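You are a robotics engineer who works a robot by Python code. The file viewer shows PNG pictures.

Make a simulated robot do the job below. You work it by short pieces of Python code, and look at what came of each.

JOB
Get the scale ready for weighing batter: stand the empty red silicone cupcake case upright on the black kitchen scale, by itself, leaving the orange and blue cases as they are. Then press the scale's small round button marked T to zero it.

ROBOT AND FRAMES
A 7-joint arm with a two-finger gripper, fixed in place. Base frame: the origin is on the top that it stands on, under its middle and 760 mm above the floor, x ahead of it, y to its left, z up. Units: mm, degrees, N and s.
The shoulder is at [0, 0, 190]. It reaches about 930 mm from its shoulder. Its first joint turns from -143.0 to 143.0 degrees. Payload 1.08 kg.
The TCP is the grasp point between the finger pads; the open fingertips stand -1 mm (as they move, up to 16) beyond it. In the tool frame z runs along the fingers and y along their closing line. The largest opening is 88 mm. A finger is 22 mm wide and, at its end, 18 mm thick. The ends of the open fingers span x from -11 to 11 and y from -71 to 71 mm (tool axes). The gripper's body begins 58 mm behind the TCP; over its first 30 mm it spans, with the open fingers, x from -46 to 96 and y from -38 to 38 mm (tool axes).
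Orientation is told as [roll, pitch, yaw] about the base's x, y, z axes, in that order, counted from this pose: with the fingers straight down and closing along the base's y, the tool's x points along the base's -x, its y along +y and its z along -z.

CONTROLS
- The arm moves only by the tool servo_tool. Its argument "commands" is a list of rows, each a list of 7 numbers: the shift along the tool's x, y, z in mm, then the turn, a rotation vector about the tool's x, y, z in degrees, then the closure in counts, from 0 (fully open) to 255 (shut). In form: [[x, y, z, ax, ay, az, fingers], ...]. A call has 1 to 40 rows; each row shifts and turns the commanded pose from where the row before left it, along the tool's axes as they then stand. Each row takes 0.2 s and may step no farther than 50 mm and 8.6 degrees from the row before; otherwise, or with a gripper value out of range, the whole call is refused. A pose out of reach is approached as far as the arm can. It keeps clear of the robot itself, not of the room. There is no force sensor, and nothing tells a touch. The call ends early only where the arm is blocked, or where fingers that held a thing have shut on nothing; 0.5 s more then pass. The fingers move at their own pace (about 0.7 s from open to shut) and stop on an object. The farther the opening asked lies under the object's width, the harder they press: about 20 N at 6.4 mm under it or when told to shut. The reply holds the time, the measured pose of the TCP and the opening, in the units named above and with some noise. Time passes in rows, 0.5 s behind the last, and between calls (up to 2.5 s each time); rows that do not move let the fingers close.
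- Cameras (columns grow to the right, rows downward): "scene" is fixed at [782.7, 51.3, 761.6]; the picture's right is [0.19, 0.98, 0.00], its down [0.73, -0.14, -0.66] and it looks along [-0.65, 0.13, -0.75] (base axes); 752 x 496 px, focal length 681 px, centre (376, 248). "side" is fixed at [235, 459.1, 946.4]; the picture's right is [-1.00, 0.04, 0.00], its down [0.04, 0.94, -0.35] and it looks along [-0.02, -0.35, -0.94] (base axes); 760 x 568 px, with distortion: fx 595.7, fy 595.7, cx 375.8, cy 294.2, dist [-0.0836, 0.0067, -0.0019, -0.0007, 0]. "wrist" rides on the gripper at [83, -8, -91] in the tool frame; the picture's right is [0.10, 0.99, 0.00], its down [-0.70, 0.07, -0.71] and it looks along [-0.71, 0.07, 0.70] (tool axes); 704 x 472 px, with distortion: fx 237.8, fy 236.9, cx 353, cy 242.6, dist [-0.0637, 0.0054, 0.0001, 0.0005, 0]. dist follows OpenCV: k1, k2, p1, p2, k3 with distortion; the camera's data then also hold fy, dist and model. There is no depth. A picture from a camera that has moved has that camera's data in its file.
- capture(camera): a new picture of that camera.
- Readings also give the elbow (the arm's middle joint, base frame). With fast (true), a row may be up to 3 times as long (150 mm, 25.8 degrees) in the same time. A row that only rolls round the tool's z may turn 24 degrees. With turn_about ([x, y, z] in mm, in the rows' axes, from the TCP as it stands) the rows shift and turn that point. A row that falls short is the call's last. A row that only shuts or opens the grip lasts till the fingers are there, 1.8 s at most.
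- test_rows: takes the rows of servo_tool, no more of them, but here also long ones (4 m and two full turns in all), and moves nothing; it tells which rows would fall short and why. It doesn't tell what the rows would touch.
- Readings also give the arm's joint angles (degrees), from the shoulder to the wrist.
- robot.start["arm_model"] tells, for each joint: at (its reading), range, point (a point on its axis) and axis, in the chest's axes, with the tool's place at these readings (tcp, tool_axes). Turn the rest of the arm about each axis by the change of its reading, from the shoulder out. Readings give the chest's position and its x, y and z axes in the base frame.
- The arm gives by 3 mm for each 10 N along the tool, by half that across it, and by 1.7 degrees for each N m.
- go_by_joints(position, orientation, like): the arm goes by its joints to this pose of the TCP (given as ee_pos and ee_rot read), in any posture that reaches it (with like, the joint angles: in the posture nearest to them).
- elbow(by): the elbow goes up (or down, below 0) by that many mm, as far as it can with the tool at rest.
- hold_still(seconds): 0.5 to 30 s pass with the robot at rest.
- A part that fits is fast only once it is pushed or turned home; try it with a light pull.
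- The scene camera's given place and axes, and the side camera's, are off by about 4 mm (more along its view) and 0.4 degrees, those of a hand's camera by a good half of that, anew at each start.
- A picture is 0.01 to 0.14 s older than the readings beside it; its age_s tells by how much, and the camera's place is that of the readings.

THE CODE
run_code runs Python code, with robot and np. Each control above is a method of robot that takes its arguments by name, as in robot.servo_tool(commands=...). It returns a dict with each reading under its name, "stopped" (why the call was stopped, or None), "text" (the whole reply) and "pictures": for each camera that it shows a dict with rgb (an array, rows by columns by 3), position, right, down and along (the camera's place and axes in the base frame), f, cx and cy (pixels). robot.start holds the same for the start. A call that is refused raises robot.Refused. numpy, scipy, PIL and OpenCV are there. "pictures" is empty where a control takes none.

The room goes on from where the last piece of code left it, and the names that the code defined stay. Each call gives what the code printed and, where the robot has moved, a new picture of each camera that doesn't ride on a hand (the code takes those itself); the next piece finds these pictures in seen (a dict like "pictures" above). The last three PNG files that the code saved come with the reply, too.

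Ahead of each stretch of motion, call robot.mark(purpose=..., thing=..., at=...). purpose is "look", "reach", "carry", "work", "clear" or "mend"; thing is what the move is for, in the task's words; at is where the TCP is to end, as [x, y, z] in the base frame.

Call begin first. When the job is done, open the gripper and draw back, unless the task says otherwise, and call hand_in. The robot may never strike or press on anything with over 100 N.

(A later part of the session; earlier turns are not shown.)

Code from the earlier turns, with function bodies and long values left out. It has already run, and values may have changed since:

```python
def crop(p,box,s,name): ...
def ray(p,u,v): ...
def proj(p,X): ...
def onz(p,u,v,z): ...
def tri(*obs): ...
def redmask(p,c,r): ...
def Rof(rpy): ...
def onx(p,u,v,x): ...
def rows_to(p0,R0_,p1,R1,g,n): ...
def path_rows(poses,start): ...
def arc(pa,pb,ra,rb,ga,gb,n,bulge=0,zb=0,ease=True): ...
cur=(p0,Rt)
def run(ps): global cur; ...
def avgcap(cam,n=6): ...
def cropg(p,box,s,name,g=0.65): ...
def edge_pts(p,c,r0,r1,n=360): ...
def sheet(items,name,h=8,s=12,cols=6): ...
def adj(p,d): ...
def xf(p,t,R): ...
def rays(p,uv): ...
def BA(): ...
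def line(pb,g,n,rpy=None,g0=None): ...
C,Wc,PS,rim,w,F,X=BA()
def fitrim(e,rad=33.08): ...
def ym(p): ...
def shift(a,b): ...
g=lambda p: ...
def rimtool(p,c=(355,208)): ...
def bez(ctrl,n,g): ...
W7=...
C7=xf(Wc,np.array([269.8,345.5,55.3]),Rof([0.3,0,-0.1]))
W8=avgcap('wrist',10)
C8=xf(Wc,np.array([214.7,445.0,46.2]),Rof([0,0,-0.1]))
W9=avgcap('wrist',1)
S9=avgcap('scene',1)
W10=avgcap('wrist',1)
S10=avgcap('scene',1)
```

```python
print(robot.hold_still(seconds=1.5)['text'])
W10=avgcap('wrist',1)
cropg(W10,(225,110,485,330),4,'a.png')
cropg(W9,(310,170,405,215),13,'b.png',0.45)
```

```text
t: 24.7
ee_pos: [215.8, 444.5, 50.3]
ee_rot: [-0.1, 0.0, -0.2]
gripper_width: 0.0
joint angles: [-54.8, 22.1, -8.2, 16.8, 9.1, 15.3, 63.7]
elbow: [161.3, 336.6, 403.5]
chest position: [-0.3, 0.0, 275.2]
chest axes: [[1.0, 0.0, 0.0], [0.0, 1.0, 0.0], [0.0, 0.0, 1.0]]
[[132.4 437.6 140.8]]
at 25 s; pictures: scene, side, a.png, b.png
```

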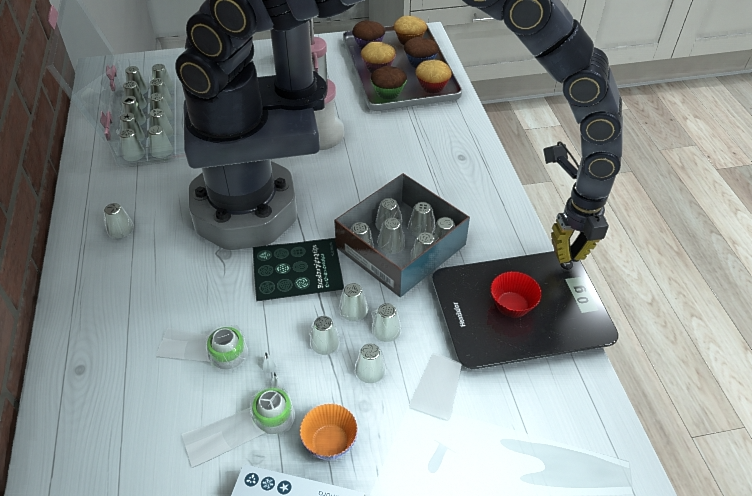

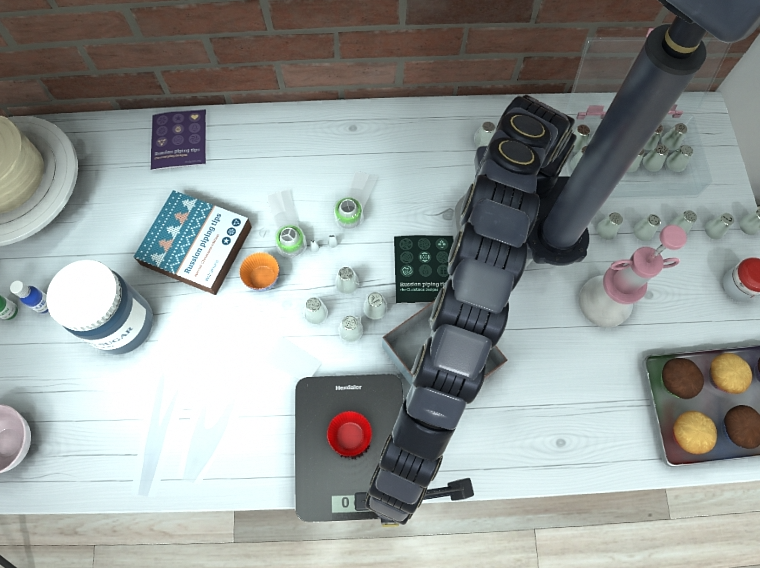

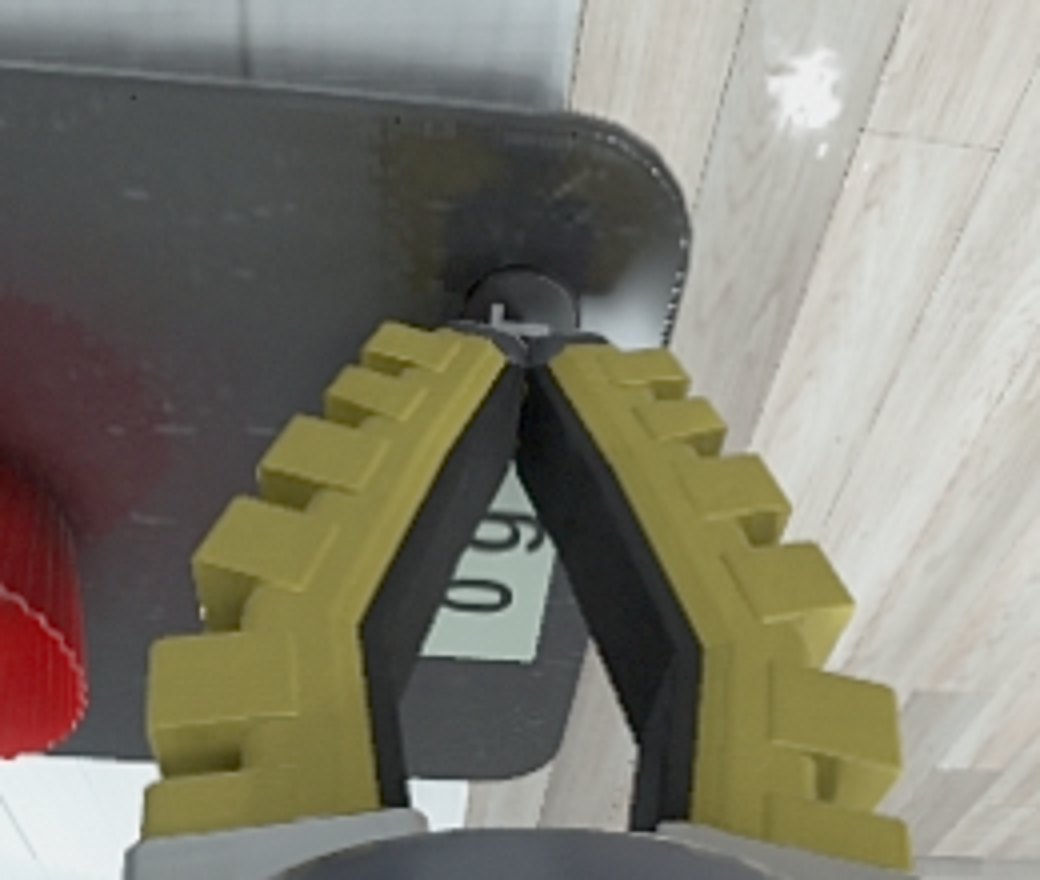

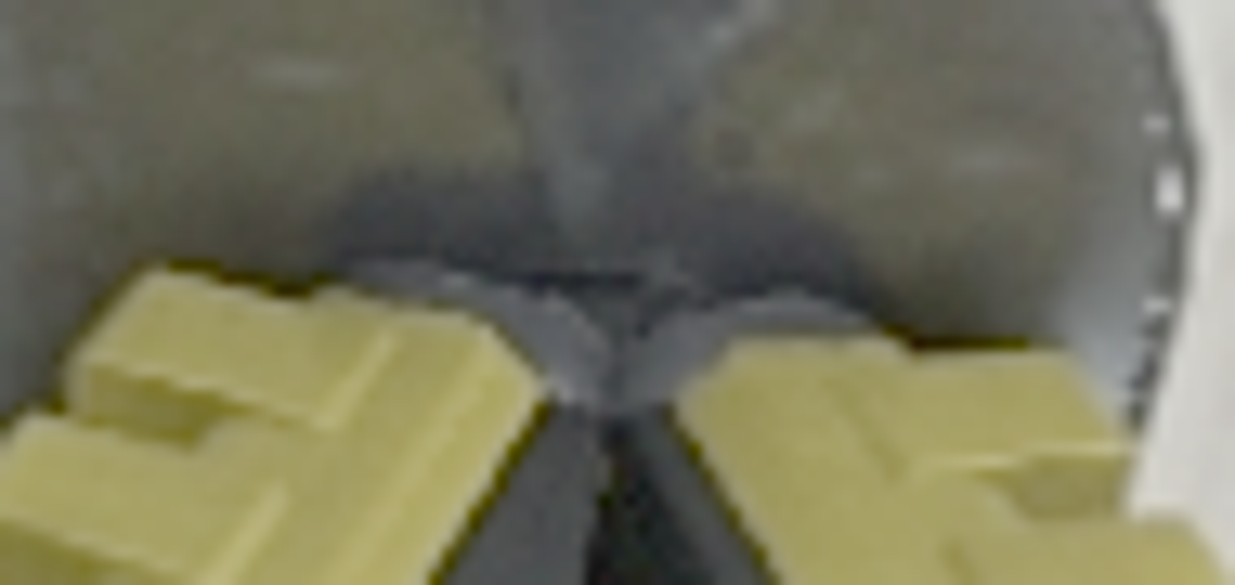

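```python
robot.mark(purpose="clear",thing="black kitchen scale",at=[160,465,185])
ps=line([160,465,185],0,8,g0=255)
t=robot.test_rows(commands=path_rows(ps,cur))['text'];print(t)
if t.startswith('every'):
    r=run(ps)
    SF=avgcap('scene',2);crop(SF,(230,230,640,480),3,'a.png')
```

```text
every row is in reach
t: 26.7
ee_pos: [160.0, 466.4, 185.5]
ee_rot: [-0.1, -0.1, -0.2]
gripper_width: 88.3
joint angles: [-59.4, 16.5, -9.9, 16.2, 14.0, 21.6, 68.8]
elbow: [99.8, 319.3, 501.3]
joints allow a turn about the tool's z of: [100.0, -150.0]
chest position: [-0.3, 0.0, 275.2]
chest axes: [[1.0, 0.0, 0.0], [0.0, 1.0, 0.0], [0.0, 0.0, 1.0]] 
stopped: None
at 27 s; pictures: scene, side, a.png
```

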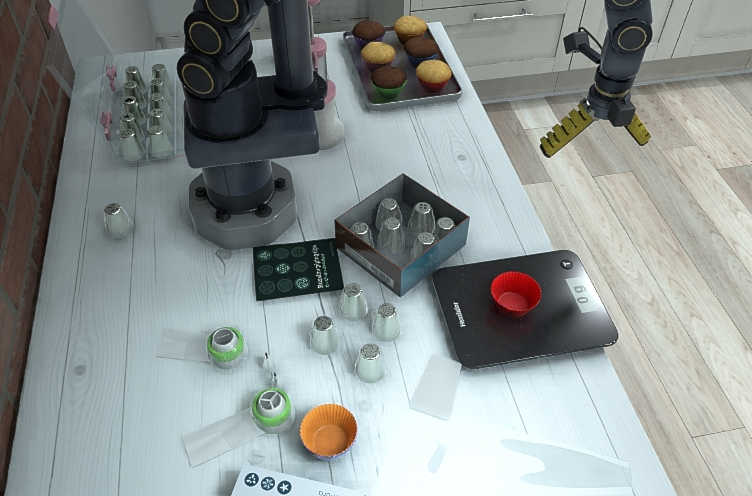

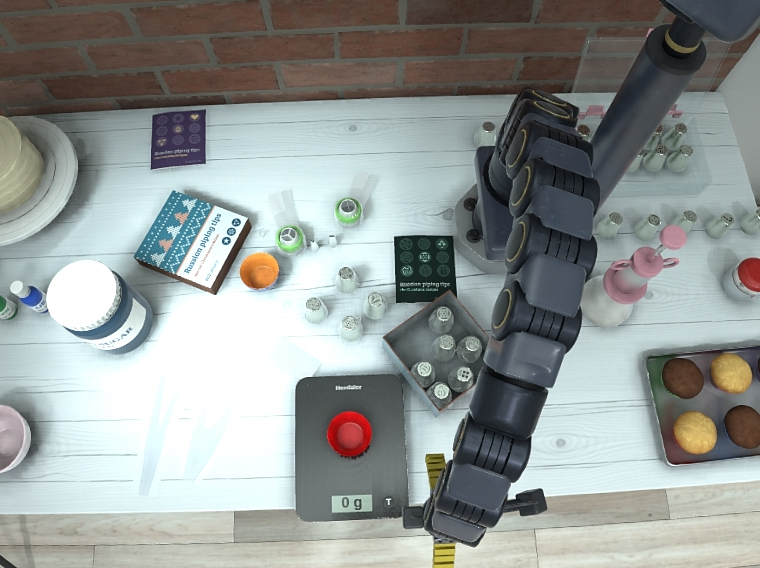

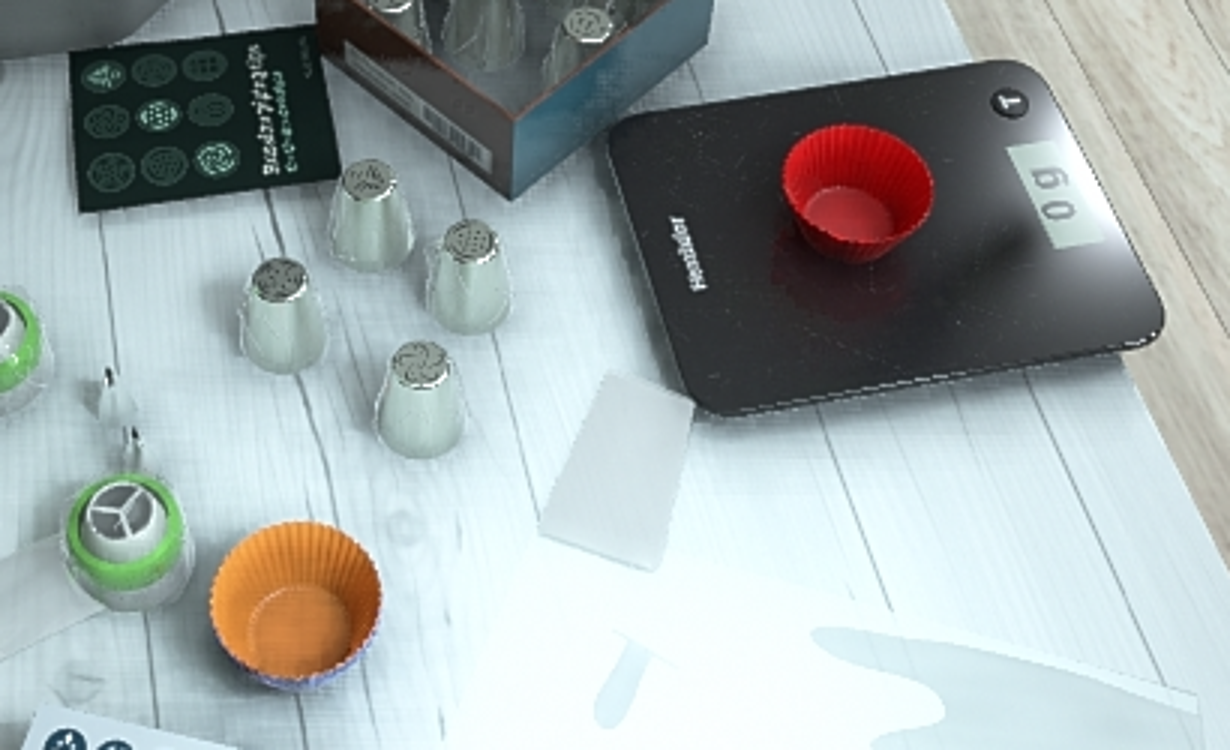

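Request:
hand_in()

```text
Handed in.
```

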